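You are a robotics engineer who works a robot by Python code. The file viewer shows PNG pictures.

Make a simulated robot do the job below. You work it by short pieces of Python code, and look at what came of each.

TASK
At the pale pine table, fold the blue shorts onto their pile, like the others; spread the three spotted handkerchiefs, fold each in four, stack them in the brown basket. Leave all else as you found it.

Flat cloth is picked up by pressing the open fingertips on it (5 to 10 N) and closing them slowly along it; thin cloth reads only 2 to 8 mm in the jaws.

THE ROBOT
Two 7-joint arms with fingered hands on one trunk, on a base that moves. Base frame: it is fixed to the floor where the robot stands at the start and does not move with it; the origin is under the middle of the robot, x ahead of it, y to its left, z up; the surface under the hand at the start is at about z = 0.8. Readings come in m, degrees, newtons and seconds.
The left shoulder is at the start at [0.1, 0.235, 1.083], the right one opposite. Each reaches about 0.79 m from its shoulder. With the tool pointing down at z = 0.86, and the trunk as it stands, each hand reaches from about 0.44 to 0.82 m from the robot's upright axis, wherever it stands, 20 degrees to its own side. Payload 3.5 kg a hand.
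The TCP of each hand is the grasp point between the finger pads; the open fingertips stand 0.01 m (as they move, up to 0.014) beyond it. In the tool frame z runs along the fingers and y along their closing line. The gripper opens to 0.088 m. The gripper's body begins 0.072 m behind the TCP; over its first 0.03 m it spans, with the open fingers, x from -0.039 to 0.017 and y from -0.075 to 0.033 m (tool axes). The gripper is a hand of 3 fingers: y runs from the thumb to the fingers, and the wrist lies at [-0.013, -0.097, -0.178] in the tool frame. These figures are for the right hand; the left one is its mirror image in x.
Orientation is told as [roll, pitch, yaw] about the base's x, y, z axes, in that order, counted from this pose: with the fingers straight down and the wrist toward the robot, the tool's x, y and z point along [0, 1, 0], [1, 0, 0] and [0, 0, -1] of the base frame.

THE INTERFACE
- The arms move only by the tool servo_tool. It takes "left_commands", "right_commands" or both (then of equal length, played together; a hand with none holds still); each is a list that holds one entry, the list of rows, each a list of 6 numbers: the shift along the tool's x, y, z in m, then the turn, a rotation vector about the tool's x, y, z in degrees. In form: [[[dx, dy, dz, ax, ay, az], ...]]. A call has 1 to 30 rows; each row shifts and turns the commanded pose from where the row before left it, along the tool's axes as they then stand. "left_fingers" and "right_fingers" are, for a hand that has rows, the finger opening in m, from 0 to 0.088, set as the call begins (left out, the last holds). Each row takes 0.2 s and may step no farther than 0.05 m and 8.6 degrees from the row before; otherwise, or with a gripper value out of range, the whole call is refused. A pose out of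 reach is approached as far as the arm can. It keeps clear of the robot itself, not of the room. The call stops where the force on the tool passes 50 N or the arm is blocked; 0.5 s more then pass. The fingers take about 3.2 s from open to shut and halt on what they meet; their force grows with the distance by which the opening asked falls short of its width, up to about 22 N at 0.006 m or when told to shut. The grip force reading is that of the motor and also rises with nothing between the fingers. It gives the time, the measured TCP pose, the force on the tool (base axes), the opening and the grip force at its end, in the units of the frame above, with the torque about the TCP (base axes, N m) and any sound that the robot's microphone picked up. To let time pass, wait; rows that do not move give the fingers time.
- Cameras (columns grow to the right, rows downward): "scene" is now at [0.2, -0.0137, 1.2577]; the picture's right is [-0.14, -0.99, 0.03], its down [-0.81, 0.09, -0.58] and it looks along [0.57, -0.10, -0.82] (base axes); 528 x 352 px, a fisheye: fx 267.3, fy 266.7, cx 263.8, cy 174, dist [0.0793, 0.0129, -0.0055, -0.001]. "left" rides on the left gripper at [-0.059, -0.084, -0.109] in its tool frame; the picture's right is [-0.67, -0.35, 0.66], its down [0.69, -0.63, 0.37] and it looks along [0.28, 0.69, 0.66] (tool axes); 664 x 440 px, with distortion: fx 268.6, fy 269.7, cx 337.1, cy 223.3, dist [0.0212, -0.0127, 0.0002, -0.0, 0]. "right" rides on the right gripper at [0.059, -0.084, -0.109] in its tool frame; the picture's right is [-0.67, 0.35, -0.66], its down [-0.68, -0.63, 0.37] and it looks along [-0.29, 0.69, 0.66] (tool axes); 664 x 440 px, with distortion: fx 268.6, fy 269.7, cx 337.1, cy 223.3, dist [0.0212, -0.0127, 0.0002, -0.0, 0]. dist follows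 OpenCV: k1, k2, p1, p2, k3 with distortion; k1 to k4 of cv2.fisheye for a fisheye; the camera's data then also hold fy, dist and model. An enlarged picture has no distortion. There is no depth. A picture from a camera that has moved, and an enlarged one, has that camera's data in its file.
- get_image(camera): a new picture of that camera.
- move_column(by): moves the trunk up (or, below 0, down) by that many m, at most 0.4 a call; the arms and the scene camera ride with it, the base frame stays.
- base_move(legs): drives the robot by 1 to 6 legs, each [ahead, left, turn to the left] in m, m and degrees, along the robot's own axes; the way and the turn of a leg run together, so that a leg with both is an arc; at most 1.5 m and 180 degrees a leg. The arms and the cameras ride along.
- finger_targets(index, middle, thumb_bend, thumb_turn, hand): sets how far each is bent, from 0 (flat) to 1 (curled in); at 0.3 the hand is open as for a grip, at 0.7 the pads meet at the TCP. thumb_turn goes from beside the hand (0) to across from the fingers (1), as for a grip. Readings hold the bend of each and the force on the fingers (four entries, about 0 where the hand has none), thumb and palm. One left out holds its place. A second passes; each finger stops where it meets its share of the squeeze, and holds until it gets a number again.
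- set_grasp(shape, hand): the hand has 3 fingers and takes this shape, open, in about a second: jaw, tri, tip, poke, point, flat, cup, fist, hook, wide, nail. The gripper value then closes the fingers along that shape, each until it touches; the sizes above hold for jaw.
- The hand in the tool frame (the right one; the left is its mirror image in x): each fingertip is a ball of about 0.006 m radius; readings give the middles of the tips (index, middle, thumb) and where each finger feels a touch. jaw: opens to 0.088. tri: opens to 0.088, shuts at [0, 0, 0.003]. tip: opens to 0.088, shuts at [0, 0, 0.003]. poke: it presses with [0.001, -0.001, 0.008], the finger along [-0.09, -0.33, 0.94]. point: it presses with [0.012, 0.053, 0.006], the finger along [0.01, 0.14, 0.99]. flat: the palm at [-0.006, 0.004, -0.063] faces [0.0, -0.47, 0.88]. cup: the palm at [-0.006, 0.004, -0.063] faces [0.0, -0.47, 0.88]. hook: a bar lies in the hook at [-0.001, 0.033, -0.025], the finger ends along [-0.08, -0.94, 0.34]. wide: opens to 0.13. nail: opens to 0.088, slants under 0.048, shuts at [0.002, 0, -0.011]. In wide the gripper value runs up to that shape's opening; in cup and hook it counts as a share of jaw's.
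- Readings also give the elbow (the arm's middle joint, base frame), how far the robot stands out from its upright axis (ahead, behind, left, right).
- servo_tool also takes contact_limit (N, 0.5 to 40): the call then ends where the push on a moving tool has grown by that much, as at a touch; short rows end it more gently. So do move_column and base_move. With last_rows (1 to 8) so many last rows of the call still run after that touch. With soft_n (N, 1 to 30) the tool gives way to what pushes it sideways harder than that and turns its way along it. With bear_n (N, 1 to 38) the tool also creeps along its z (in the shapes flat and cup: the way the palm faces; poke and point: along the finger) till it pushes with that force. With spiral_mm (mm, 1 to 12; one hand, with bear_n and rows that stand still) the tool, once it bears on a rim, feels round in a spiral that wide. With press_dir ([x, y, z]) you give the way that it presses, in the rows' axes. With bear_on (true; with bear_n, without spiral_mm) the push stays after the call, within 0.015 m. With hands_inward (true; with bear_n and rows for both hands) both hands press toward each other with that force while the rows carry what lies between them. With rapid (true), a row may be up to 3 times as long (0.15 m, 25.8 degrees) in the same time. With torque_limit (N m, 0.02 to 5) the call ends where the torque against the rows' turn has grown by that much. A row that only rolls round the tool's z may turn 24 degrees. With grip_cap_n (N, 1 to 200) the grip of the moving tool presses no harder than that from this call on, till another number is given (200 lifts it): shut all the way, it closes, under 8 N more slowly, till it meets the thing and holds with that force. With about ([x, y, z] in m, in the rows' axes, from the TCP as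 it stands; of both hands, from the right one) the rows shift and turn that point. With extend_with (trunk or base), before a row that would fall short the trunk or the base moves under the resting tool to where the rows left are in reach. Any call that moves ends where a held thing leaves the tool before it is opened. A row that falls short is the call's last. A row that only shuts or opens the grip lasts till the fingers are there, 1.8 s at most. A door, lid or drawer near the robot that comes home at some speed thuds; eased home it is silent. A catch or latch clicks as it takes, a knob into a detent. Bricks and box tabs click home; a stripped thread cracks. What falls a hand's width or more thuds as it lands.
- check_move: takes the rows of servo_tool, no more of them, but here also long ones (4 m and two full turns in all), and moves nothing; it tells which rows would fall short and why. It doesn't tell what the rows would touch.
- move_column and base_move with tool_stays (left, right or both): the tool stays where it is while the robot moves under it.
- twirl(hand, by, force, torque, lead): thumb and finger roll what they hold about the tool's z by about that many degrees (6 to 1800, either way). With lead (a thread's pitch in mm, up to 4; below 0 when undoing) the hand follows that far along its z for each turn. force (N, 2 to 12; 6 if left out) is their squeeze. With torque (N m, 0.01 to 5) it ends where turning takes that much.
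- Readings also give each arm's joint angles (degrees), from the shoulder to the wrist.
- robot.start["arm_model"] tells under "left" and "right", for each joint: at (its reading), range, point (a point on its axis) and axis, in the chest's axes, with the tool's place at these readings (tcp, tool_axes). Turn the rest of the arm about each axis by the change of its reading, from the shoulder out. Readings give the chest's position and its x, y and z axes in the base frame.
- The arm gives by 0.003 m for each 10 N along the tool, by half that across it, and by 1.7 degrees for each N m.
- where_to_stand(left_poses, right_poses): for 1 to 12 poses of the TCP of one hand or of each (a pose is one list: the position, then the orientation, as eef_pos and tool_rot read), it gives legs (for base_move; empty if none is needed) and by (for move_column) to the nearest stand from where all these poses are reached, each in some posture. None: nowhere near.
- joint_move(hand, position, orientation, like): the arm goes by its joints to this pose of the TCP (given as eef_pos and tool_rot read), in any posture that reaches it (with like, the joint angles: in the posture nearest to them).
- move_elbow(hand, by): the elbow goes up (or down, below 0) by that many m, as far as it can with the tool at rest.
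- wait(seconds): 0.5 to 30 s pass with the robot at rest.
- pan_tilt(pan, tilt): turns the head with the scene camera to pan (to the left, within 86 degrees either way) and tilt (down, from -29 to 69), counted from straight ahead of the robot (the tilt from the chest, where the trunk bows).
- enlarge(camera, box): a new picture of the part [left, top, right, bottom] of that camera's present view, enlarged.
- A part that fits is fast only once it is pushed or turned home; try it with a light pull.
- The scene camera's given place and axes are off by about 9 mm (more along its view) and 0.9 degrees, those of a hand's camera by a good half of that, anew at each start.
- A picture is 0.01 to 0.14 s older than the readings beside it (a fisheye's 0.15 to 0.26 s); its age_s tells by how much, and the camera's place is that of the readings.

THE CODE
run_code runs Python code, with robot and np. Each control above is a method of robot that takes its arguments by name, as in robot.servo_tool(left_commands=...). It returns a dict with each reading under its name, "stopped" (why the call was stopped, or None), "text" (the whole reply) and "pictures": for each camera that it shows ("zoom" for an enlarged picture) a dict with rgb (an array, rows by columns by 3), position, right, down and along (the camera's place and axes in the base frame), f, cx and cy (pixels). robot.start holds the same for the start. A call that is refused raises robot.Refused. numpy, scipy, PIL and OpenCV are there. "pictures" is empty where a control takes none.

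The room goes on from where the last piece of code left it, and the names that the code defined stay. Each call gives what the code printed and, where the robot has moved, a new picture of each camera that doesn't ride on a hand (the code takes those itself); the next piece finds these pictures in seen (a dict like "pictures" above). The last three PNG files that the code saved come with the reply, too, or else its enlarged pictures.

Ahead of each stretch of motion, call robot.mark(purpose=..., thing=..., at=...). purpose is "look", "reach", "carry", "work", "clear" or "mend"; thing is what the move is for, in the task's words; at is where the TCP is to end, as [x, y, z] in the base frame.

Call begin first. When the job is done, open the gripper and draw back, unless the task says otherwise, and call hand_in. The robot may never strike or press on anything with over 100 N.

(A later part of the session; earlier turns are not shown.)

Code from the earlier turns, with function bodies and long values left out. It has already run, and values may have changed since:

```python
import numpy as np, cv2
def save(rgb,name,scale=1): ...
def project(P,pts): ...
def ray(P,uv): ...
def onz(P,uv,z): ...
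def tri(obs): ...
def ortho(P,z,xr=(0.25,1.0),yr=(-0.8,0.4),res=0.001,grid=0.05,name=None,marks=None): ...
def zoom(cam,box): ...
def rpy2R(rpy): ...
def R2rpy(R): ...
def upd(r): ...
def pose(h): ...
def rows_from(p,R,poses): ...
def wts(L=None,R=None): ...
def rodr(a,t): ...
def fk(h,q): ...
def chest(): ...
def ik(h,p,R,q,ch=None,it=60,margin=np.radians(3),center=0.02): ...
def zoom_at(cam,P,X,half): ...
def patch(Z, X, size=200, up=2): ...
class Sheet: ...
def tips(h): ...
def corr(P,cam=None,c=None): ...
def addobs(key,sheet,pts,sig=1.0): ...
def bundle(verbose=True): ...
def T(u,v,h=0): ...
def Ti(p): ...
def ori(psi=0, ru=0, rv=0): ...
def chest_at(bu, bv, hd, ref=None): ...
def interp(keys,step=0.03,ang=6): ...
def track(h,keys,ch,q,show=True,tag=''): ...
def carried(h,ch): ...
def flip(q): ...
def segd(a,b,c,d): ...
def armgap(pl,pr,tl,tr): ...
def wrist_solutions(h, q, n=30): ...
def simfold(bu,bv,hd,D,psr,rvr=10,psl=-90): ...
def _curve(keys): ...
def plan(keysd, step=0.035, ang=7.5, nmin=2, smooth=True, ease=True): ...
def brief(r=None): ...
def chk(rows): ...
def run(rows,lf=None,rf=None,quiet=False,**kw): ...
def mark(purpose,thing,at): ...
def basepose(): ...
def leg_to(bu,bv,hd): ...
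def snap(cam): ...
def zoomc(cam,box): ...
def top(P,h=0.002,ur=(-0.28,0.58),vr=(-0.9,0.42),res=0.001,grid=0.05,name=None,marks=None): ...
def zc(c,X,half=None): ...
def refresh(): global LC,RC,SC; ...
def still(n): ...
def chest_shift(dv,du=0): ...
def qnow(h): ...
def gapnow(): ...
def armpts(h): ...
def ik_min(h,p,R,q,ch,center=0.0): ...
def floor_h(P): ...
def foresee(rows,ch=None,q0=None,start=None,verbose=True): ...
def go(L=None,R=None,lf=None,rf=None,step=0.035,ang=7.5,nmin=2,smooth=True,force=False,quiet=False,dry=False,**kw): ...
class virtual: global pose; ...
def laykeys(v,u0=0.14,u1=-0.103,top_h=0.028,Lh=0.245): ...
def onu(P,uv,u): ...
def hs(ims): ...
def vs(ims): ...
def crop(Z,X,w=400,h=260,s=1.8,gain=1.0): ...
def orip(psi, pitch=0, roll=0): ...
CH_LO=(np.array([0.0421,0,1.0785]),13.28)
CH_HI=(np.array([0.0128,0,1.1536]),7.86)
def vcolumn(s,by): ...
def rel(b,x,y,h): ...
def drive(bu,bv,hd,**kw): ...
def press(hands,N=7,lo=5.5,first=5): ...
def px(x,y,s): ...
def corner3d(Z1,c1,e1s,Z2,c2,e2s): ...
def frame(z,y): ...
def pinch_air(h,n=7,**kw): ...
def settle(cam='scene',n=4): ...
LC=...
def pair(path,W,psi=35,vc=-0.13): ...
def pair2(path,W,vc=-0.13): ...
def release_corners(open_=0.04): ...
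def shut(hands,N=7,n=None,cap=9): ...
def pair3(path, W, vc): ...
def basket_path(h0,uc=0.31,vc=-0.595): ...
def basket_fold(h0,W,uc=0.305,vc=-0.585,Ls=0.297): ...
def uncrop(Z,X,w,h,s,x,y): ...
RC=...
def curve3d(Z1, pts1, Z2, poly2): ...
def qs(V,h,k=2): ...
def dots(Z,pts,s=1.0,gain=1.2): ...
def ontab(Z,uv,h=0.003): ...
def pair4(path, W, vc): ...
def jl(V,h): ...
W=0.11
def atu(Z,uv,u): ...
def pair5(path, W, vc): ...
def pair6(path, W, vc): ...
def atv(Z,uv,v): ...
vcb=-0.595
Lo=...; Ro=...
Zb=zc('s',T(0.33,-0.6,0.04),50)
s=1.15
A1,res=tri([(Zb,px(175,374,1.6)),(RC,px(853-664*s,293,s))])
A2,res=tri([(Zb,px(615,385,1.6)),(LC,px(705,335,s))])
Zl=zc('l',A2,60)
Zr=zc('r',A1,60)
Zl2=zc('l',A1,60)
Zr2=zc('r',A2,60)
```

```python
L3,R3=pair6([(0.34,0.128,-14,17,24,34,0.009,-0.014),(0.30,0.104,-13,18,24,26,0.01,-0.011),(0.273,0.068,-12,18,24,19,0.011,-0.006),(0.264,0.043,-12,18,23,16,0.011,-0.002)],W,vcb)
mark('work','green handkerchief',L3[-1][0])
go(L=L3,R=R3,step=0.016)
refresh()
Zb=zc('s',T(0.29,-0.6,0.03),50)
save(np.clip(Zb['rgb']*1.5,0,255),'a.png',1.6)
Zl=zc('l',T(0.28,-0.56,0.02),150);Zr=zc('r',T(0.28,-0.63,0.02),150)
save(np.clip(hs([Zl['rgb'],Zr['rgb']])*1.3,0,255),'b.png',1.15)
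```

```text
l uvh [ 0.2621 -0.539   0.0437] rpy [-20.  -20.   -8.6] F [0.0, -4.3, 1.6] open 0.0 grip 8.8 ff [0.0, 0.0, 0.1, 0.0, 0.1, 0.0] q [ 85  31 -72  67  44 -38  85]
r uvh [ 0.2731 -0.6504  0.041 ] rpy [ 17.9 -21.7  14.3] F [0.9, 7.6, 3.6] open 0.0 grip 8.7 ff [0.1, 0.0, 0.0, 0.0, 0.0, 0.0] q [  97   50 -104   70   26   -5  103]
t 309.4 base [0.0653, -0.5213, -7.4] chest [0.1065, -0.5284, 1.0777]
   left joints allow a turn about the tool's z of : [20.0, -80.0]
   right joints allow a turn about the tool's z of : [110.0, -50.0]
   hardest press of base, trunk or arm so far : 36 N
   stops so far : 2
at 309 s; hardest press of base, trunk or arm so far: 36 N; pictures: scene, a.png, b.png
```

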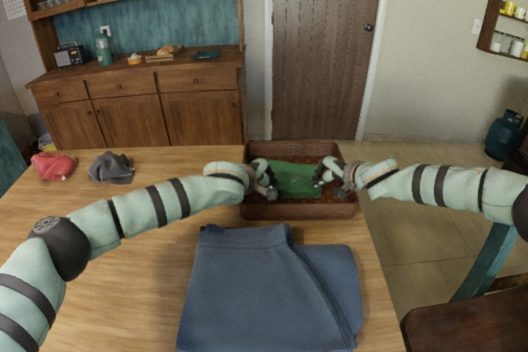

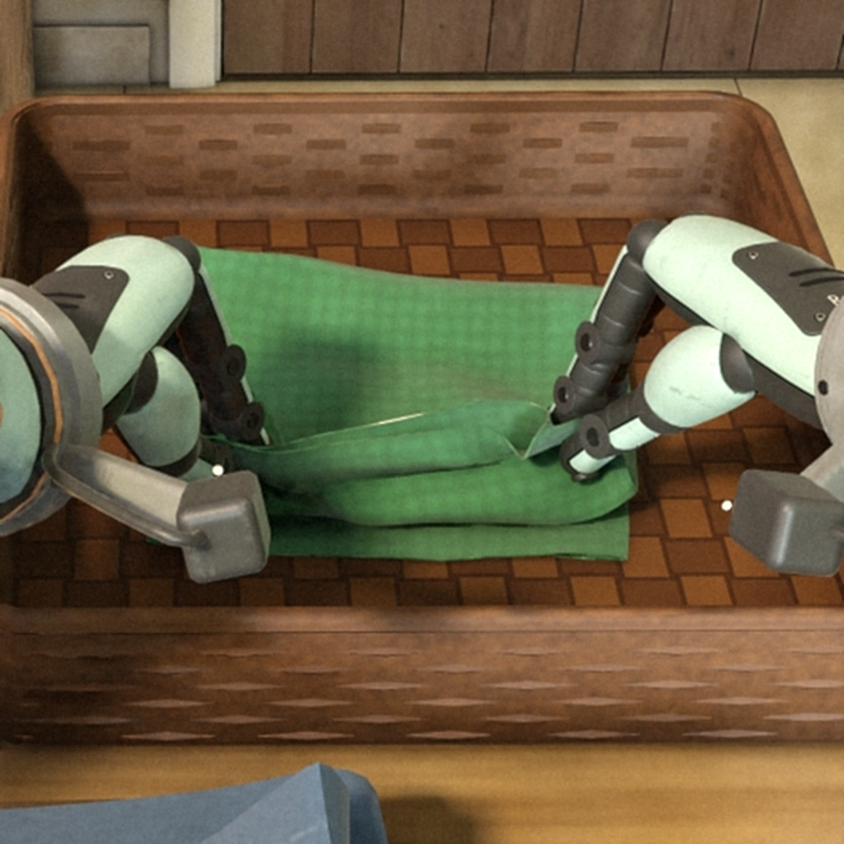

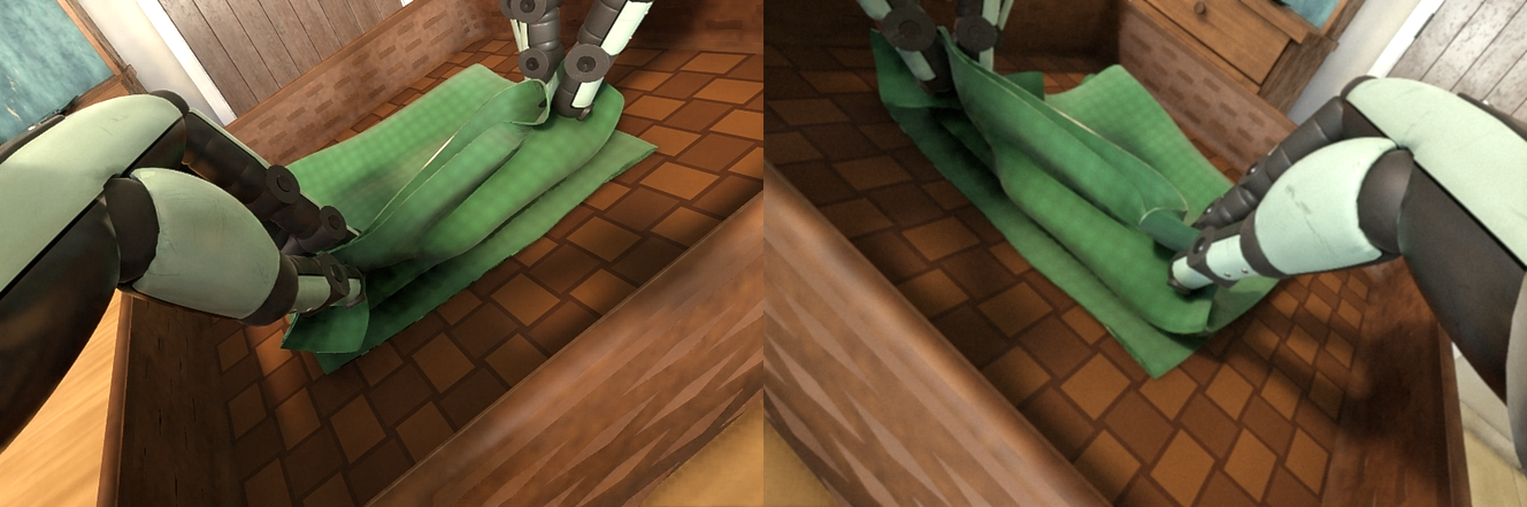

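```python
Lo,Ro=pair6([(0.283,0.075,-12,17,24,16,0.009,-0.006)],W,vcb)
mark('mend','green handkerchief',Lo[-1][0])
go(L=Lo,R=Ro,step=0.018)
refresh()
X=T(0.277,-0.513,0.008)
Zl=zc('l',X,30);Zr=zc('r',X,30);Zs=zc('s',X,20)
save(np.clip(hs([Zl['rgb'],Zr['rgb']])*2.0,0,255),'b.png',1.15)
print(Ti(LC['position']),Ti(RC['position']))
```

```text
l uvh [ 0.2826 -0.5395  0.0744] rpy [-20.8 -20.1  -8.4] F [-1.9, -1.4, -1.9] open 0.0 grip 8.6 ff [0.0, 0.1, 0.1, 0.0, 0.0, 0.0] q [ 91  31 -75  62  52 -35  80]
r uvh [ 0.292  -0.6496  0.069 ] rpy [ 19.  -21.9  13.7] F [-1.1, 5.3, 0.6] open 0.0 grip 8.8 ff [0.0, 0.0, 0.0, 0.0, 0.0, 0.0] q [ 103   47 -112   65   29    1  105]
t 310.4 base [0.0653, -0.5213, -7.4] chest [0.1066, -0.5283, 1.0775]
   left joints allow a turn about the tool's z of : [10.0, -70.0]
   right joints allow a turn about the tool's z of : [100.0, -40.0]
   hardest press of base, trunk or arm so far : 36 N
   stops so far : 2
[ 0.155  -0.5378  0.1653] [ 0.1613 -0.6671  0.1517]
at 310 s; hardest press of base, trunk or arm so far: 36 N; pictures: scene, b.png
```

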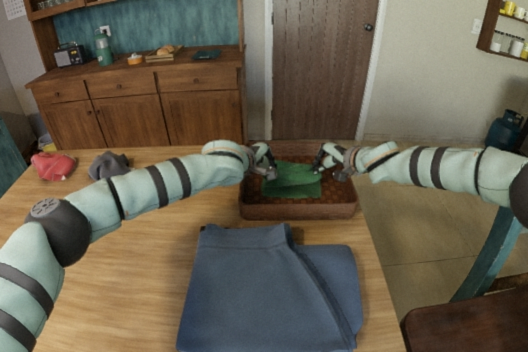

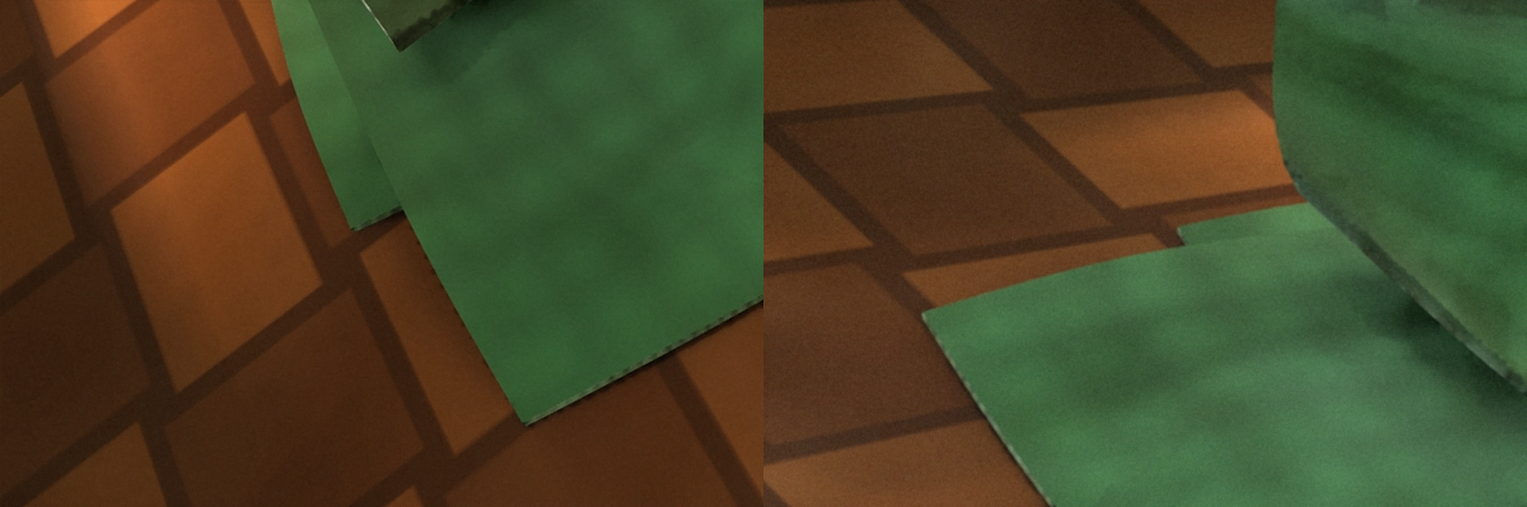

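```python
def basket_keys(ue,h0,vc,W,dl=0.017,Ls=0.30):
    # ue: where the lower end is to lie; h0: height of what it lies on; dl: right grasp lies that much farther from the end
    k=h0+Ls-0.305
    def P(u,h,RL,RR,du,dh): return (T(u,vc+W/2,h),RL),(T(u+du,vc-W/2,h+dh),RR)
    hang=[P(ue-0.019,0.32+k,ori(-6,-28,28),ori(15,42,26),0.005,-dl)]
    out=[P(ue-0.006,0.304+k,ori(-6,-28,29),ori(15,42,27),0.005,-dl),P(ue+0.034,0.29+k,ori(-7,-28,31),ori(15,41,29),0.005,-dl),P(ue+0.071,0.266+k,ori(-9,-27,34),ori(15,40,32),0.004,-dl),
         P(ue+0.114,0.231+k,ori(-12,-26,38),ori(16,38,36),0.003,-dl),P(ue+0.146,0.203+k,ori(-15,-25,40),ori(17,36,38),0.003,-dl),P(ue+0.154,0.175+k,ori(-16,-24,40),ori(17,34,39),0.003,-dl)]
    back=[P(ue+0.148,0.15+k,ori(-16,-23,40),ori(18,31,39),0.004,-dl*0.9),P(ue+0.115,0.132+k,ori(-15,-20,36),ori(24,27,33),0.007,-dl*0.8),P(ue+0.07,0.104+k,ori(-13,-16,31),ori(32,24,27),0.011,-dl*0.55),P(ue+0.03,h0+0.06,ori(-12,-14,27),orip(42,28),dl*0.85,-dl*0.3)]
    return hang,out,back
def LR(ks): return dict(L=[k[0] for k in ks],R=[k[1] for k in ks])
hang,out,back=basket_keys(0.23,0.005,vcb,W)
up=[((T(0.30,vcb+W/2,0.17),ori(-10,-25,22)),(T(0.305,vcb-W/2,0.158),ori(17,30,21))),((T(0.29,vcb+W/2,0.31),ori(-8,-28,28)),(T(0.295,vcb-W/2,0.295),ori(15,40,26))),((T(0.255,vcb+W/2,0.335),ori(-7,-28,28)),(T(0.26,vcb-W/2,0.318),ori(15,42,26)))]
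V=virtual()
for ks in(up+hang,out,back): print(V.go(**LR(ks)),jl(V,'left'),jl(V,'right'))
```

```text
foresee {'left': {'arm': 0.128, 'cam': 0.096, 'err': np.float64(0.0), 'q': [107, 46, -66, 91, 59, -65, 106], 'elb': [-0.07, -0.2, 0.35]}, 'right': {'arm': 0.119, 'cam': 0.086, 'err': np.float64(0.0), 'q': [115, 73, -97, 96, 34, -11, 115], 'elb': [-0.16, -0.95, 0.39]}} gap 0.075
True {'len': 40, 'mx': 8, 'j4': 59, 'j6': (-65, -33), 'err': 0.0} {'len': 42, 'mx': 8, 'j4': 62, 'j6': (-10, 5), 'err': 0.0}
foresee {'left': {'arm': 0.157, 'cam': 0.132, 'err': np.float64(0.003), 'q': [101, 9, -86, 11, 27, 0, 85], 'elb': [-0.07, -0.37, 0.26]}, 'right': {'arm': 0.125, 'cam': 0.114, 'err': np.float64(0.0), 'q': [90, 30, -67, 24, 3, 18, 89], 'elb': [-0.06, -0.79, 0.24]}} gap 0.075
True {'len': 80, 'mx': 19, 'j4': 11, 'j6': (-64, 0), 'err': 0.003} {'len': 72, 'mx': 17, 'j4': 24, 'j6': (-11, 17), 'err': 0.0}
foresee {'left': {'arm': 0.107, 'cam': 0.056, 'err': np.float64(0.074), 'q': [99, 3, -141, 5, -12, 20, 166], 'elb': [-0.08, -0.38, 0.22]}, 'right': {'arm': 0.101, 'cam': 0.047, 'err': np.float64(0.0), 'q': [94, 50, -97, 64, -3, 13, 95], 'elb': [-0.09, -0.88, 0.28]}} gap 0.072
True {'len': 105, 'mx': 51, 'j4': 5, 'j6': (0, 19), 'err': 0.074} {'len': 44, 'mx': 13, 'j4': 24, 'j6': (7, 17), 'err': 0.0}
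at 310 s; hardest press of base, trunk or arm so far: 36 N; pictures: none, as the robot has not moved
```

```python
def basket_keys(ue,h0,vc,W,dl=0.017,Ls=0.30):
    k=h0+Ls-0.305
    def P(u,h,RL,RR,du,dh): return (T(u,vc+W/2,h),RL),(T(u+du,vc-W/2,h+dh),RR)
    hang=[P(ue-0.017,0.32+k,ori(-6,-28,28),ori(15,42,26),0.005,-dl)]
    out=[P(ue-0.004,0.304+k,ori(-6,-28,29),ori(15,42,27),0.005,-dl),P(ue+0.034,0.29+k,ori(-7,-28,31),ori(15,41,29),0.005,-dl),P(ue+0.071,0.266+k,ori(-9,-28,34),ori(15,40,32),0.004,-dl),
         P(ue+0.114,0.231+k,ori(-10,-28,38),ori(16,38,36),0.003,-dl),P(ue+0.146,0.203+k,ori(-11,-28,40),ori(17,36,38),0.003,-dl),P(ue+0.152,0.175+k,ori(-12,-27,40),ori(17,34,39),0.003,-dl)]
    back=[P(ue+0.148,0.15+k,ori(-13,-26,40),ori(18,31,39),0.004,-dl*0.9),P(ue+0.115,0.132+k,ori(-14,-21,36),ori(24,27,33),0.007,-dl*0.8),P(ue+0.07,0.104+k,ori(-13,-16,31),ori(32,24,27),0.011,-dl*0.55),P(ue+0.03,h0+0.06,ori(-12,-14,27),orip(42,28),dl*0.85,-dl*0.3)]
    return hang,out,back
hang,out,back=basket_keys(0.228,0.005,vcb,W)
V=virtual()
for ks in(up+hang,out,back): print(V.go(**LR(ks)),jl(V,'left'),jl(V,'right'))
```

```text
foresee {'left': {'arm': 0.128, 'cam': 0.096, 'err': np.float64(0.0), 'q': [107, 46, -66, 91, 59, -65, 106], 'elb': [-0.07, -0.2, 0.35]}, 'right': {'arm': 0.119, 'cam': 0.086, 'err': np.float64(0.0), 'q': [115, 73, -97, 96, 34, -11, 115], 'elb': [-0.16, -0.95, 0.39]}} gap 0.075
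True {'len': 40, 'mx': 8, 'j4': 59, 'j6': (-65, -33), 'err': 0.0} {'len': 42, 'mx': 8, 'j4': 62, 'j6': (-10, 5), 'err': 0.0}
foresee {'left': {'arm': 0.153, 'cam': 0.136, 'err': np.float64(0.0), 'q': [98, 13, -68, 20, 10, -7, 93], 'elb': [-0.06, -0.35, 0.25]}, 'right': {'arm': 0.125, 'cam': 0.114, 'err': np.float64(0.0), 'q': [88, 32, -66, 30, 2, 15, 90], 'elb': [-0.07, -0.8, 0.23]}} gap 0.074
True {'len': 71, 'mx': 17, 'j4': 19, 'j6': (-64, -7), 'err': 0.0} {'len': 67, 'mx': 16, 'j4': 29, 'j6': (-11, 14), 'err': 0.0}
foresee {'left': {'arm': 0.109, 'cam': 0.056, 'err': np.float64(0.0), 'q': [84, 30, -71, 73, 28, -52, 97], 'elb': [-0.07, -0.24, 0.21]}, 'right': {'arm': 0.101, 'cam': 0.047, 'err': np.float64(0.0), 'q': [94, 50, -97, 64, -3, 12, 95], 'elb': [-0.09, -0.88, 0.28]}} gap 0.072
True {'len': 55, 'mx': 19, 'j4': 18, 'j6': (-51, -5), 'err': 0.0} {'len': 40, 'mx': 12, 'j4': 29, 'j6': (7, 14), 'err': 0.0}
at 310 s; hardest press of base, trunk or arm so far: 36 N; pictures: none, as the robot has not moved
```

```python
mark('mend','green handkerchief',hang[-1][0][0])
go(**LR(up+hang),step=0.025,quiet=True)
refresh();Z0=zc('s',T(0.22,-0.6,0.15),90)
mark('work','green handkerchief',back[-1][0][0])
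go(**LR(out),step=0.014)
refresh()
Zb=zc('s',T(0.31,-0.6,0.05),55)
save(np.clip(hs([Z0['rgb'],Zb['rgb']])*1.4,0,255),'a.png',1.4)
save(np.clip(hs([LC['rgb'],RC['rgb']])*1.3,0,255),'b.png',1.15)
```

```text
l uvh [ 0.384  -0.5415  0.1741] rpy [-23.2 -43.7  -2.5] F [-0.1, -1.3, 2.8] open 0.0 grip 9.1 ff [0.0, 0.0, 0.1, 0.0, 0.0, 0.0] q [ 98  13 -66  20  11  -7  90]
r uvh [ 0.3861 -0.649   0.1556] rpy [ 28.  -45.6   5.2] F [0.1, 4.1, 2.3] open 0.0 grip 9.1 ff [0.0, 0.0, 0.1, 0.0, 0.1, 0.1] q [ 89  32 -69  30   9  15  86]
t 319.9 base [0.0653, -0.5213, -7.4] chest [0.1069, -0.5287, 1.0774]
   left joints allow a turn about the tool's z of : [0.0, -30.0]
   right joints allow a turn about the tool's z of : [80.0, 0.0]
   hardest press of base, trunk or arm so far : 36 N
   stops so far : 2
at 320 s; hardest press of base, trunk or arm so far: 36 N; pictures: scene, a.png, b.png
```

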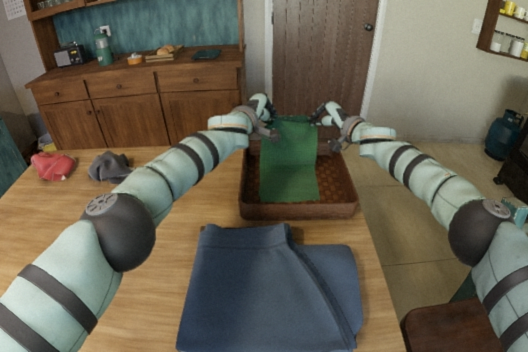

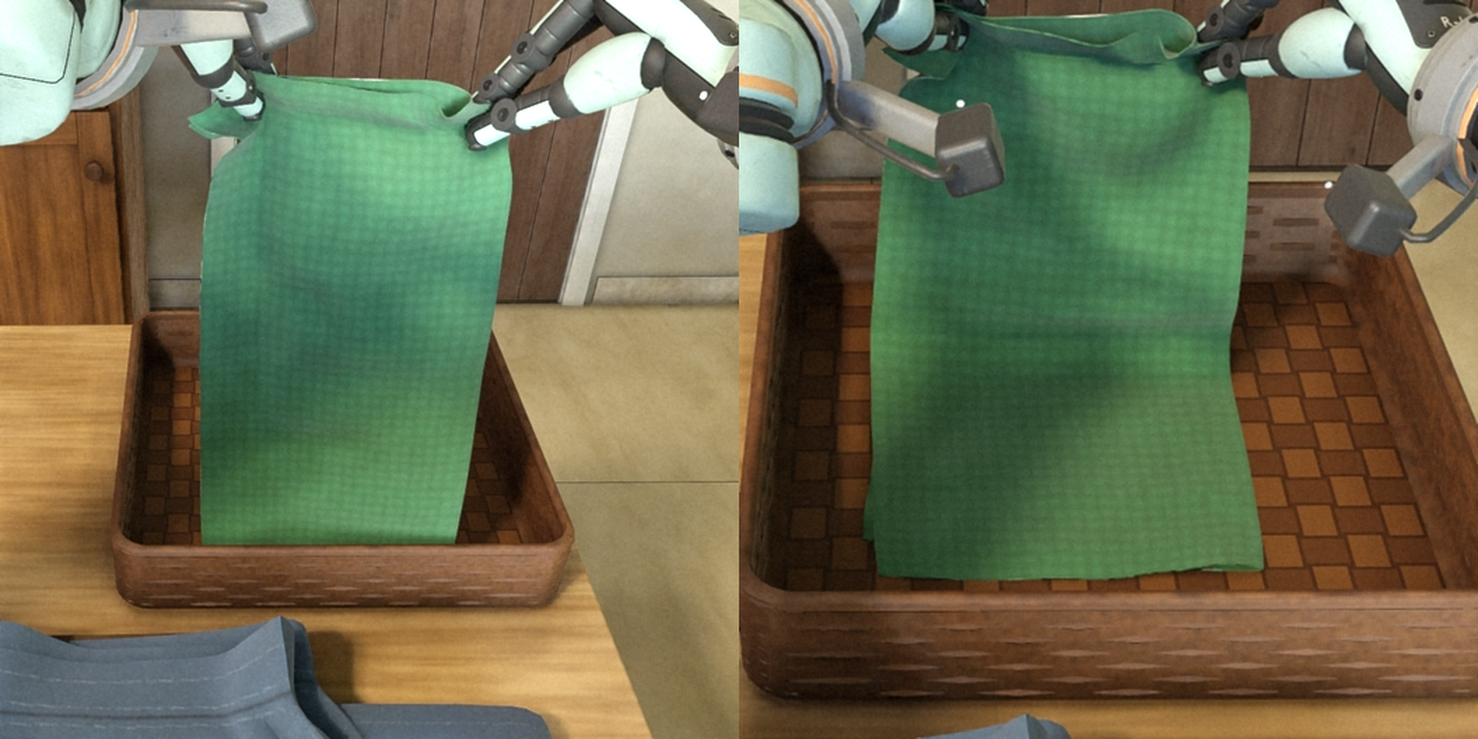

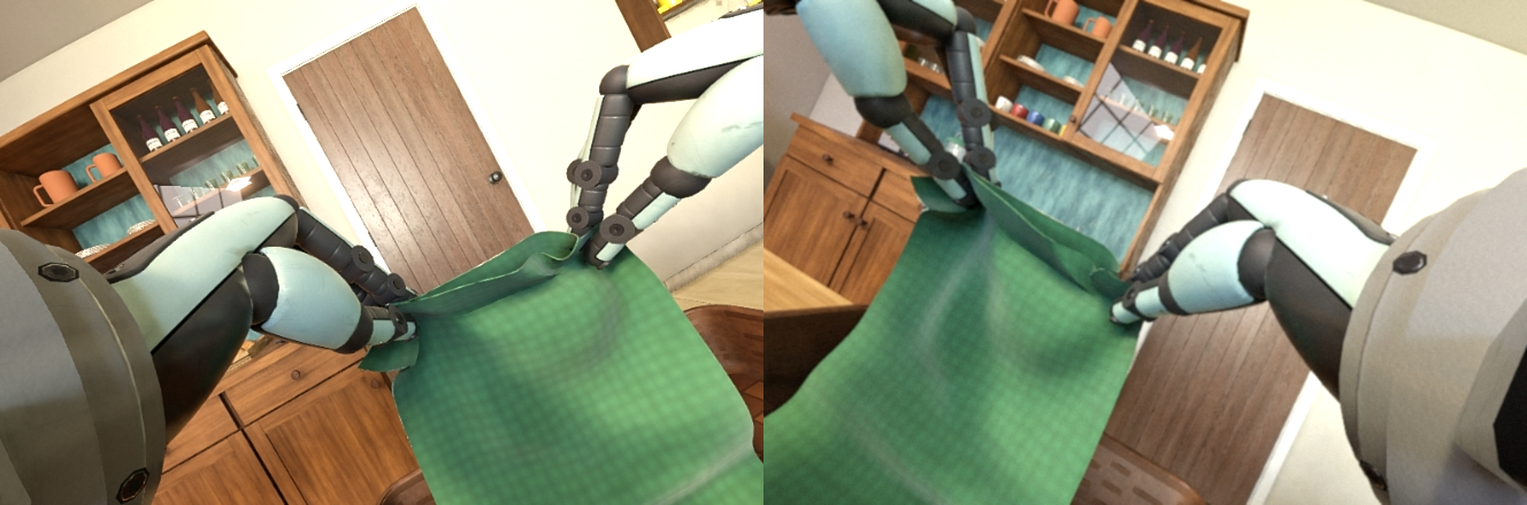

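```python
print([np.round(ontab(Zb,px(x-528*1.4,y,1.4),0.01),3).tolist() for x,y in [(878,574),(864,540),(1100,580),(1263,571),(1230,355),(870,350)]])
k=((T(0.377,vcb+W/2,0.143),ori(-14,-25,41)),(T(0.384,vcb-W/2,0.128),ori(18,30,40)))
go(**LR([k]),step=0.012)
refresh()
Zb=zc('s',T(0.33,-0.6,0.04),50)
save(np.clip(Zb['rgb']*1.4,0,255),'a.png',1.6)
Zl=zc('l',T(0.39,-0.66,0.03),90);Zr=zc('r',T(0.39,-0.52,0.03),90)
save(np.clip(hs([Zl['rgb'],Zr['rgb']])*1.3,0,255),'b.png',1.15)
```

```text
[[0.238, -0.511, 0.01], [0.257, -0.506, 0.01], [0.234, -0.596, 0.01], [0.238, -0.659, 0.01], [0.374, -0.667, 0.01], [0.38, -0.507, 0.01]]
l uvh [ 0.376 -0.54   0.143] rpy [-18.3 -45.1  -6.2] F [0.8, -1.8, 1.1] open 0.0 grip 9.5 ff [0.0, 0.0, 0.0, 0.0, 0.1, 0.0] q [ 91  13 -54  27  -5 -11  90]
r uvh [ 0.3829 -0.6494  0.1281] rpy [ 20.8 -46.3   9. ] F [0.5, 4.9, 3.2] open 0.0 grip 9.2 ff [0.1, 0.0, 0.0, 0.0, 0.0, 0.0] q [ 85  32 -64  33   8  11  79]
t 321.0 base [0.0653, -0.5213, -7.4] chest [0.1069, -0.5284, 1.0775]
   left joints allow a turn about the tool's z of : [10.0, -30.0]
   right joints allow a turn about the tool's z of : [80.0, 0.0]
   hardest press of base, trunk or arm so far : 36 N
   stops so far : 2
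at 321 s; hardest press of base, trunk or arm so far: 36 N; pictures: scene, a.png, b.png
```

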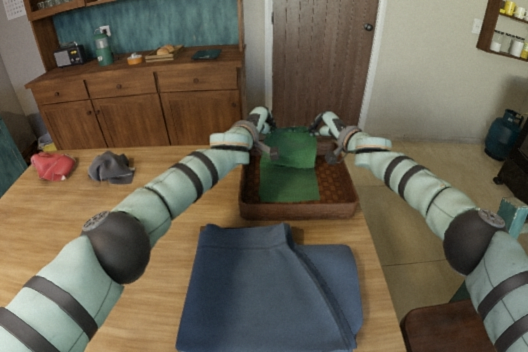

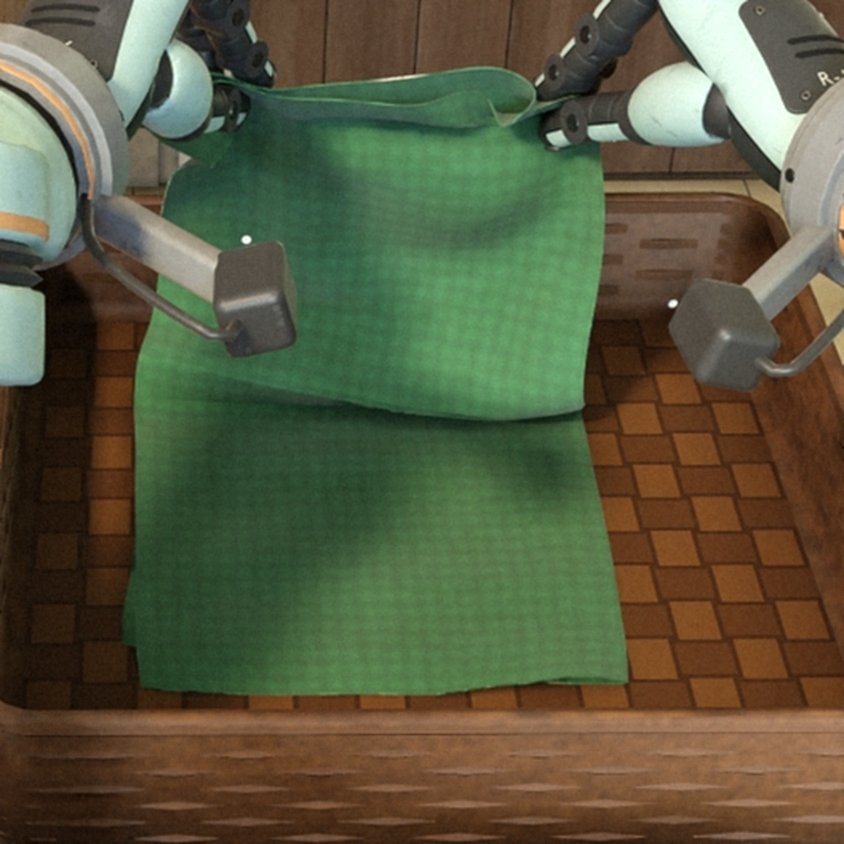

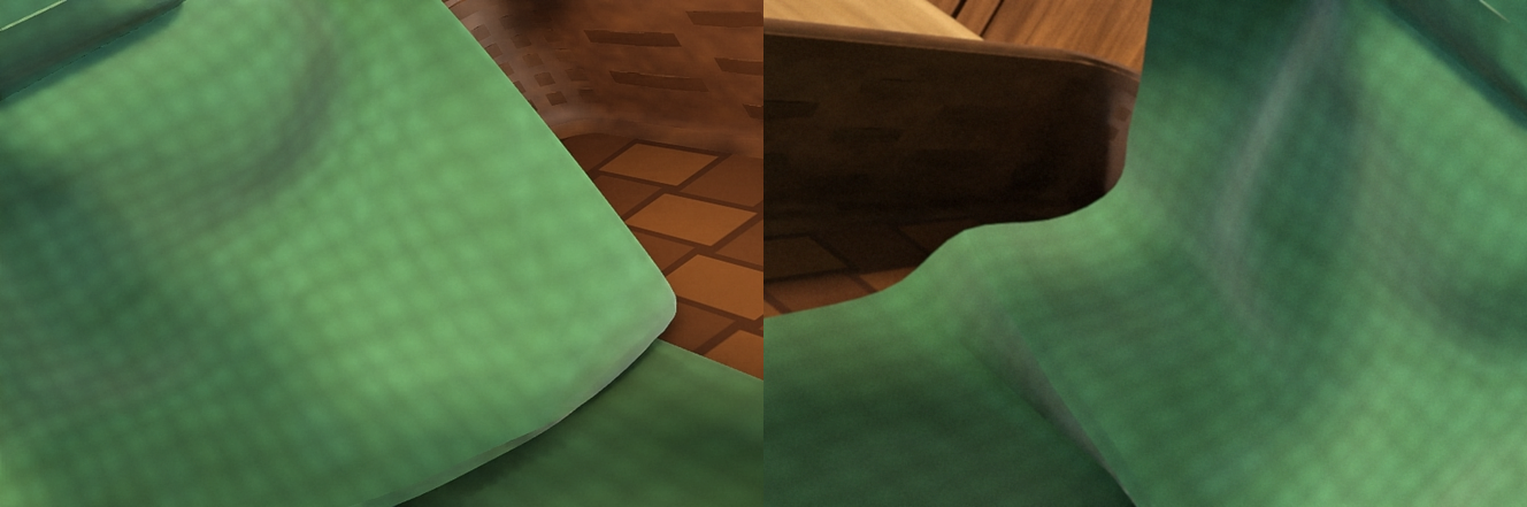

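```python
def PP(u,h,RL,RR,du,dh): return (T(u,vcb+W/2,h),RL),(T(u+du,vcb-W/2,h+dh),RR)
vcb=-0.592
ks=[PP(0.370,0.112,ori(-15,-24,41),ori(18,29,40),0.009,-0.010),PP(0.345,0.094,ori(-15,-21,39),ori(22,27,37),0.009,-0.008),PP(0.305,0.076,ori(-14,-17,34),ori(30,24,31),0.011,-0.005)]
go(**LR(ks),step=0.012)
refresh()
Zb=zc('s',T(0.31,-0.6,0.04),50)
save(np.clip(Zb['rgb']*1.4,0,255),'a.png',1.6)
Zl=zc('l',T(0.33,-0.60,0.03),150);Zr=zc('r',T(0.33,-0.58,0.03),150)
save(np.clip(hs([Zl['rgb'],Zr['rgb']])*1.3,0,255),'b.png',1.15)
```

```text
foresee {'left': {'arm': 0.083, 'cam': 0.049, 'err': np.float64(0.0), 'q': [79, 23, -57, 59, 12, -38, 84], 'elb': [-0.07, -0.27, 0.17]}, 'right': {'arm': 0.07, 'cam': 0.038, 'err': np.float64(0.0), 'q': [82, 44, -76, 57, 9, 4, 80], 'elb': [-0.09, -0.87, 0.22]}} gap 0.067
Traceback (most recent call last):
  File "code139", line 4, in <module>
    go(**LR(ks),step=0.012)
    ~~^^^^^^^^^^^^^^^^^^^^^
  File "code31", line 47, in go
    if not(ok and ok2) and not force: raise RuntimeError('not run: reach or clearance')
                                      ^^^^^^^^^^^^^^^^^^^^^^^^^^^^^^^^^^^^^^^^^^^^^^^^^
RuntimeError: not run: reach or clearance
at 321 s; hardest press of base, trunk or arm so far: 36 N; pictures: scene
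```

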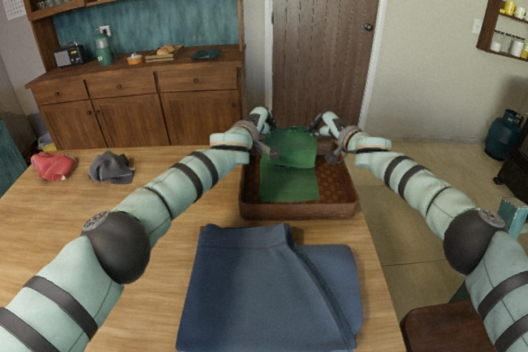

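```python
ks=[PP(0.367,0.112,ori(-15,-22,38),ori(18,24,35),0.010,-0.009),PP(0.343,0.095,ori(-15,-19,34),ori(22,22,31),0.010,-0.007),PP(0.305,0.077,ori(-14,-16,30),ori(30,21,25),0.011,-0.005)]
go(**LR(ks),dry=True)
go(**LR(ks),step=0.012)
refresh()
Zb=zc('s',T(0.31,-0.6,0.04),50)
save(np.clip(Zb['rgb']*1.4,0,255),'a.png',1.6)
Zl=zc('l',T(0.33,-0.60,0.03),150);Zr=zc('r',T(0.33,-0.58,0.03),150)
save(np.clip(hs([Zl['rgb'],Zr['rgb']])*1.3,0,255),'b.png',1.15)
```

```text
foresee {'left': {'arm': 0.1, 'cam': 0.06, 'err': np.float64(0.0), 'q': [86, 26, -70, 58, 24, -38, 89], 'elb': [-0.06, -0.26, 0.21]}, 'right': {'arm': 0.098, 'cam': 0.055, 'err': np.float64(0.0), 'q': [93, 44, -94, 55, 9, 7, 94], 'elb': [-0.08, -0.86, 0.26]}} gap 0.064
4 rows: every row is in reach
l uvh [ 0.3024 -0.5366  0.0771] rpy [ -9.3 -33.2 -11. ] F [1.8, -4.0, -0.6] open 0.0 grip 8.7 ff [0.0, 0.0, 0.1, 0.0, 0.1, 0.0] q [ 86  27 -70  61  23 -40  91]
r uvh [ 0.3146 -0.6454  0.072 ] rpy [  6.3 -32.3  27.9] F [1.0, 5.6, 1.1] open 0.0 grip 9.0 ff [0.0, 0.1, 0.1, 0.0, 0.0, 0.0] q [ 92  46 -93  58  10   4  93]
t 324.0 base [0.0653, -0.5213, -7.4] chest [0.1065, -0.5284, 1.0779]
   left joints allow a turn about the tool's z of : [60.0, -70.0]
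   right joints allow a turn about the tool's z of : [110.0, -30.0]
   hardest press of base, trunk or arm so far : 36 N
   stops so far : 2
at 324 s; hardest press of base, trunk or arm so far: 36 N; pictures: scene, a.png, b.png
```

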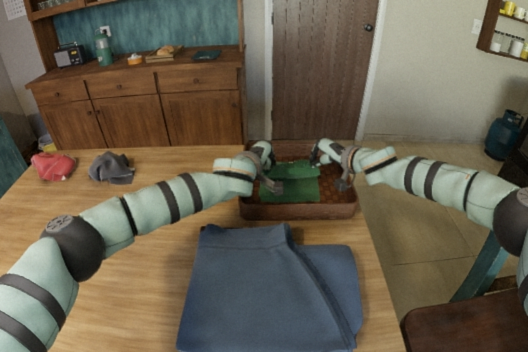

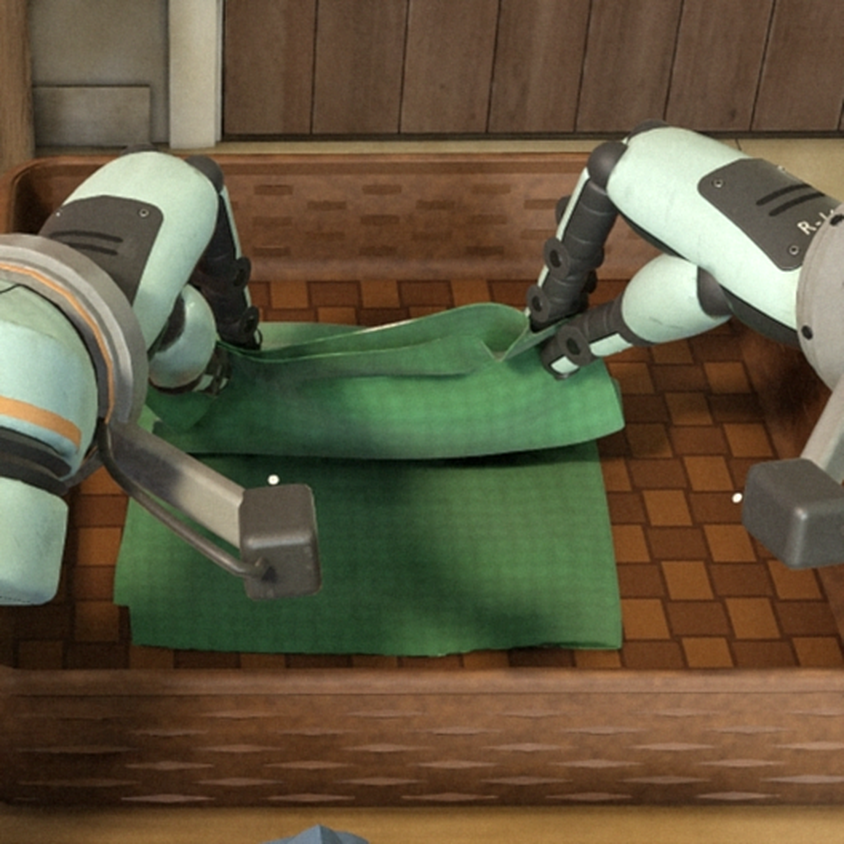

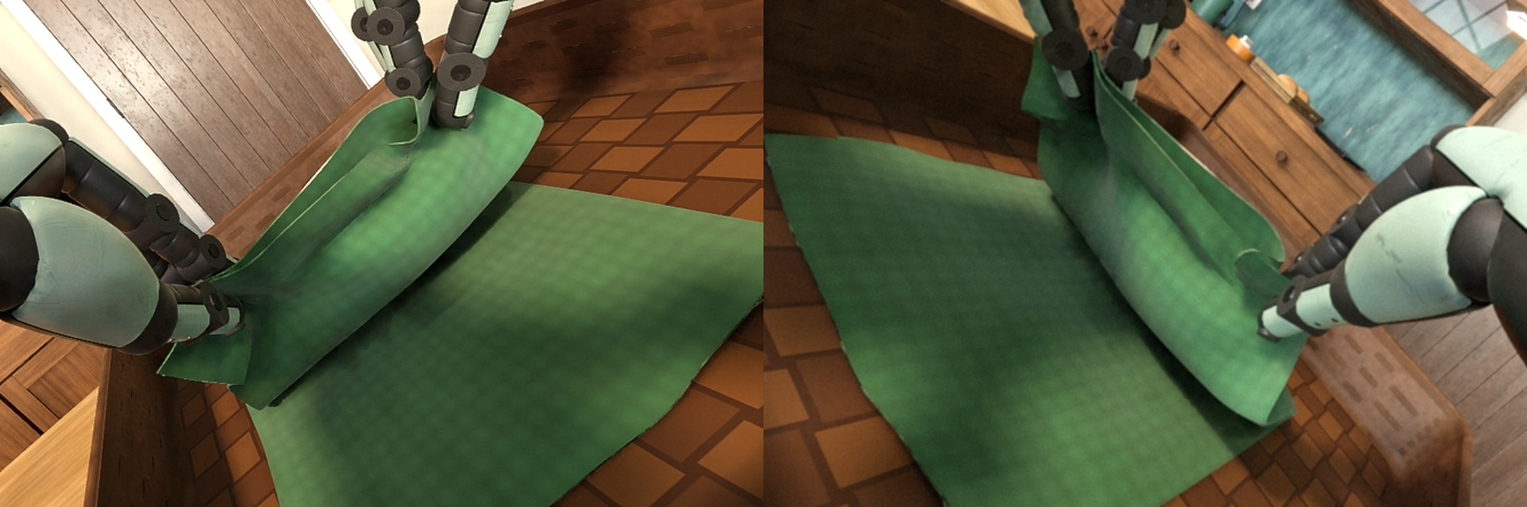

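```python
ks=[PP(0.275,0.069,ori(-13,-14,28),ori(36,17,22),0.012,-0.004),PP(0.254,0.064,ori(-12,-14,27),orip(42,28),0.013,-0.004)]
go(**LR(ks),step=0.012)
refresh()
Zb=zc('s',T(0.30,-0.6,0.04),50)
save(np.clip(Zb['rgb']*1.4,0,255),'a.png',1.6)
Zl=zc('l',T(0.29,-0.60,0.03),150);Zr=zc('r',T(0.29,-0.60,0.03),150)
save(np.clip(hs([Zl['rgb'],Zr['rgb']])*1.3,0,255),'b.png',1.15)
```

```text
l uvh [ 0.2537 -0.5368  0.0649] rpy [ -8.7 -29.4 -10. ] F [2.4, -4.7, 1.2] open 0.0 grip 8.5 ff [0.0, 0.1, 0.1, 0.0, 0.1, 0.0] q [ 83  31 -70  76  27 -54  96]
r uvh [ 0.2669 -0.6482  0.0597] rpy [  0.2 -28.2  41.8] F [0.5, 5.4, 1.7] open 0.0 grip 9.5 ff [0.1, 0.0, 0.1, 0.0, 0.1, 0.1] q [ 95  52 -99  68   6  10  88]
t 325.5 base [0.0653, -0.5213, -7.4] chest [0.1062, -0.5286, 1.0778]
   left joints allow a turn about the tool's z of : [90.0, -90.0]
   right joints allow a turn about the tool's z of : [140.0, -40.0]
   hardest press of base, trunk or arm so far : 36 N
   stops so far : 2
at 326 s; hardest press of base, trunk or arm so far: 36 N; pictures: scene, a.png, b.png
```

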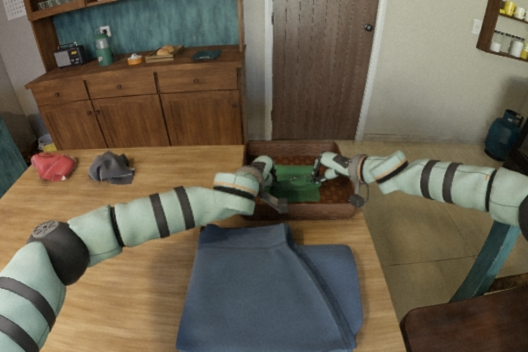

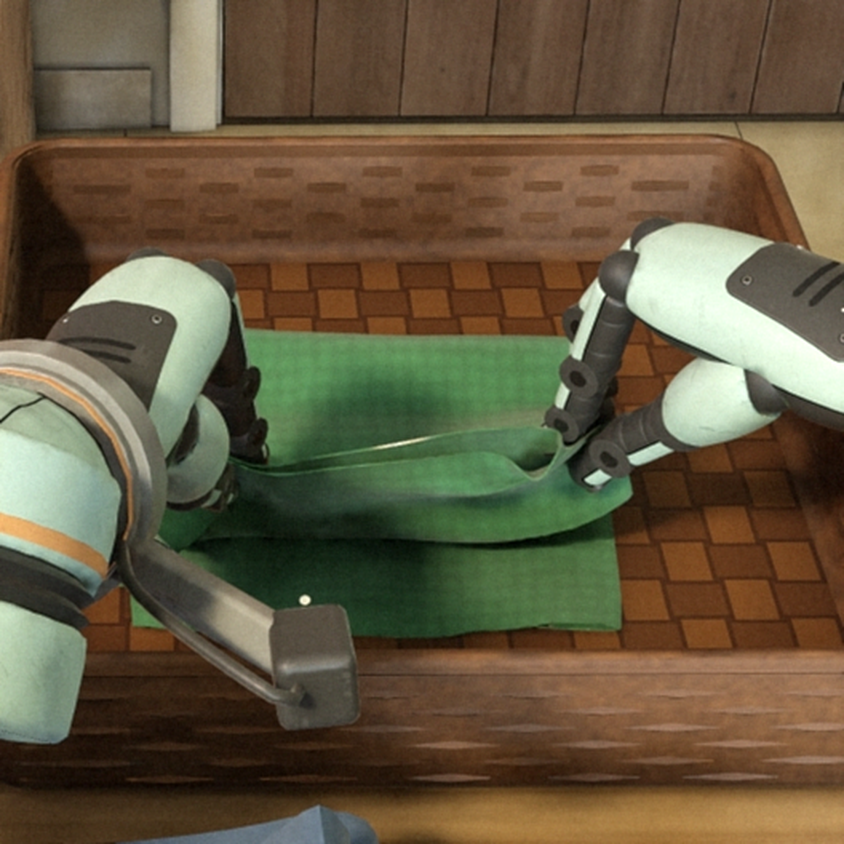

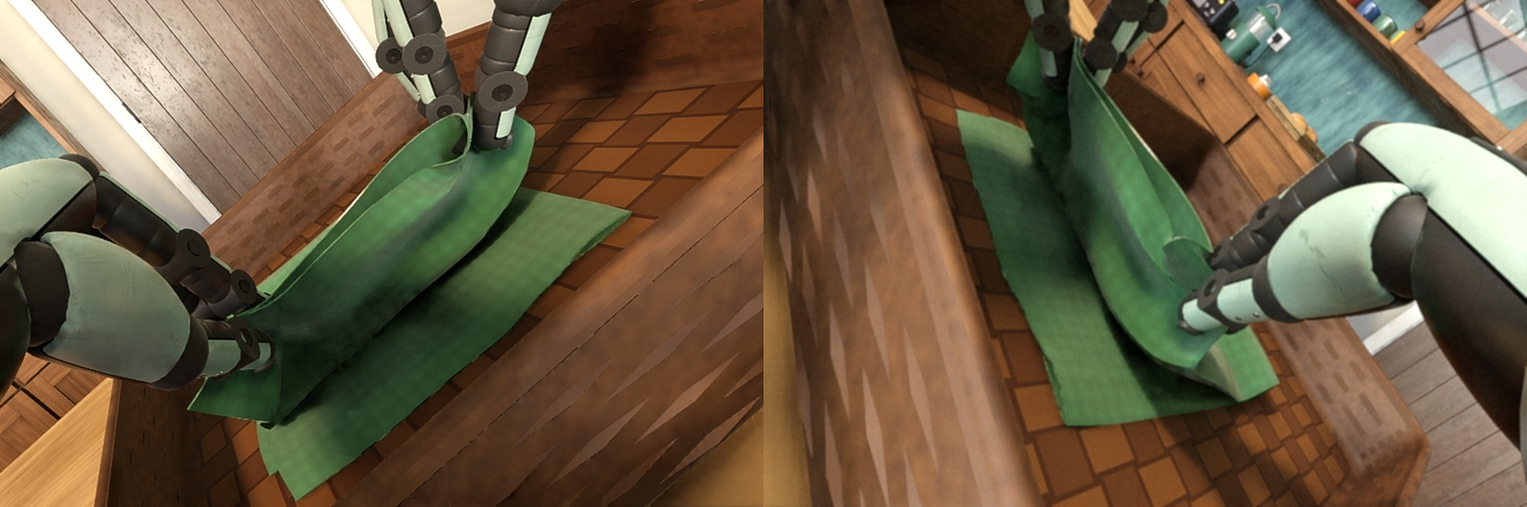

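```python
s=1.15
X,res=tri([(Zb,px(621,629,1.6)),(Zl,px(631,212,s)),(Zr,px(1063-664*s,423,s))]);print('near right',Ti(X),res)
X,res=tri([(Zb,px(133,626,1.6)),(Zl,px(295,499,s)),(Zr,px(958-664*s,110,s))]);print('near left',Ti(X),res)
X,res=tri([(Zb,px(633,497,1.6)),(Zl,px(533,140,s)),(Zr,px(1193-664*s,370,s))]);print('bend right',Ti(X),res)
for nm,(x,y) in dict(a=(1279,382),b=(1240,401),c=(1255,335),d=(1210,375)).items():
    print(nm,[np.round(atv(Zr,px(x-664*s,y,s),v),3).tolist() for v in(-0.66,-0.668)])
for h in(0.02,0.03): print(h,[np.round(ontab(Zb,px(x,y,1.6),h)[:2],3).tolist() for x,y in [(250,329),(400,335),(565,338)]])
Zr2=zc('r',T(0.32,-0.665,0.02),45)
save(np.clip(Zr2['rgb']*1.5,0,255),'a.png',1.6)
```

```text
near right [ 0.2351 -0.6587  0.0115] [array([-0.7,  0.1]), array([2.1, 0.5]), array([ 2.1, -0.6])]
near left [ 0.2419 -0.5114  0.0083] [array([ 0.9, -1.5]), array([-0.2,  2.1]), array([-0.4,  0.4])]
bend right [ 0.2627 -0.6625  0.0402] [array([-2.3,  0.6]), array([-0.2, -2.2]), array([-0.2,  1.9])]
a [[0.424, -0.66, -0.001], [0.362, -0.668, 0.024]]
b [[0.392, -0.66, -0.016], [0.337, -0.668, 0.012]]
c [[0.284, -0.66, 0.057], [0.251, -0.668, 0.07]]
d [[0.291, -0.66, 0.03], [0.257, -0.668, 0.048]]
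0.02 [[0.376, -0.551], [0.372, -0.604], [0.37, -0.661]]
0.03 [[0.363, -0.551], [0.359, -0.602], [0.357, -0.658]]
at 326 s; hardest press of base, trunk or arm so far: 36 N; pictures: a.png
```

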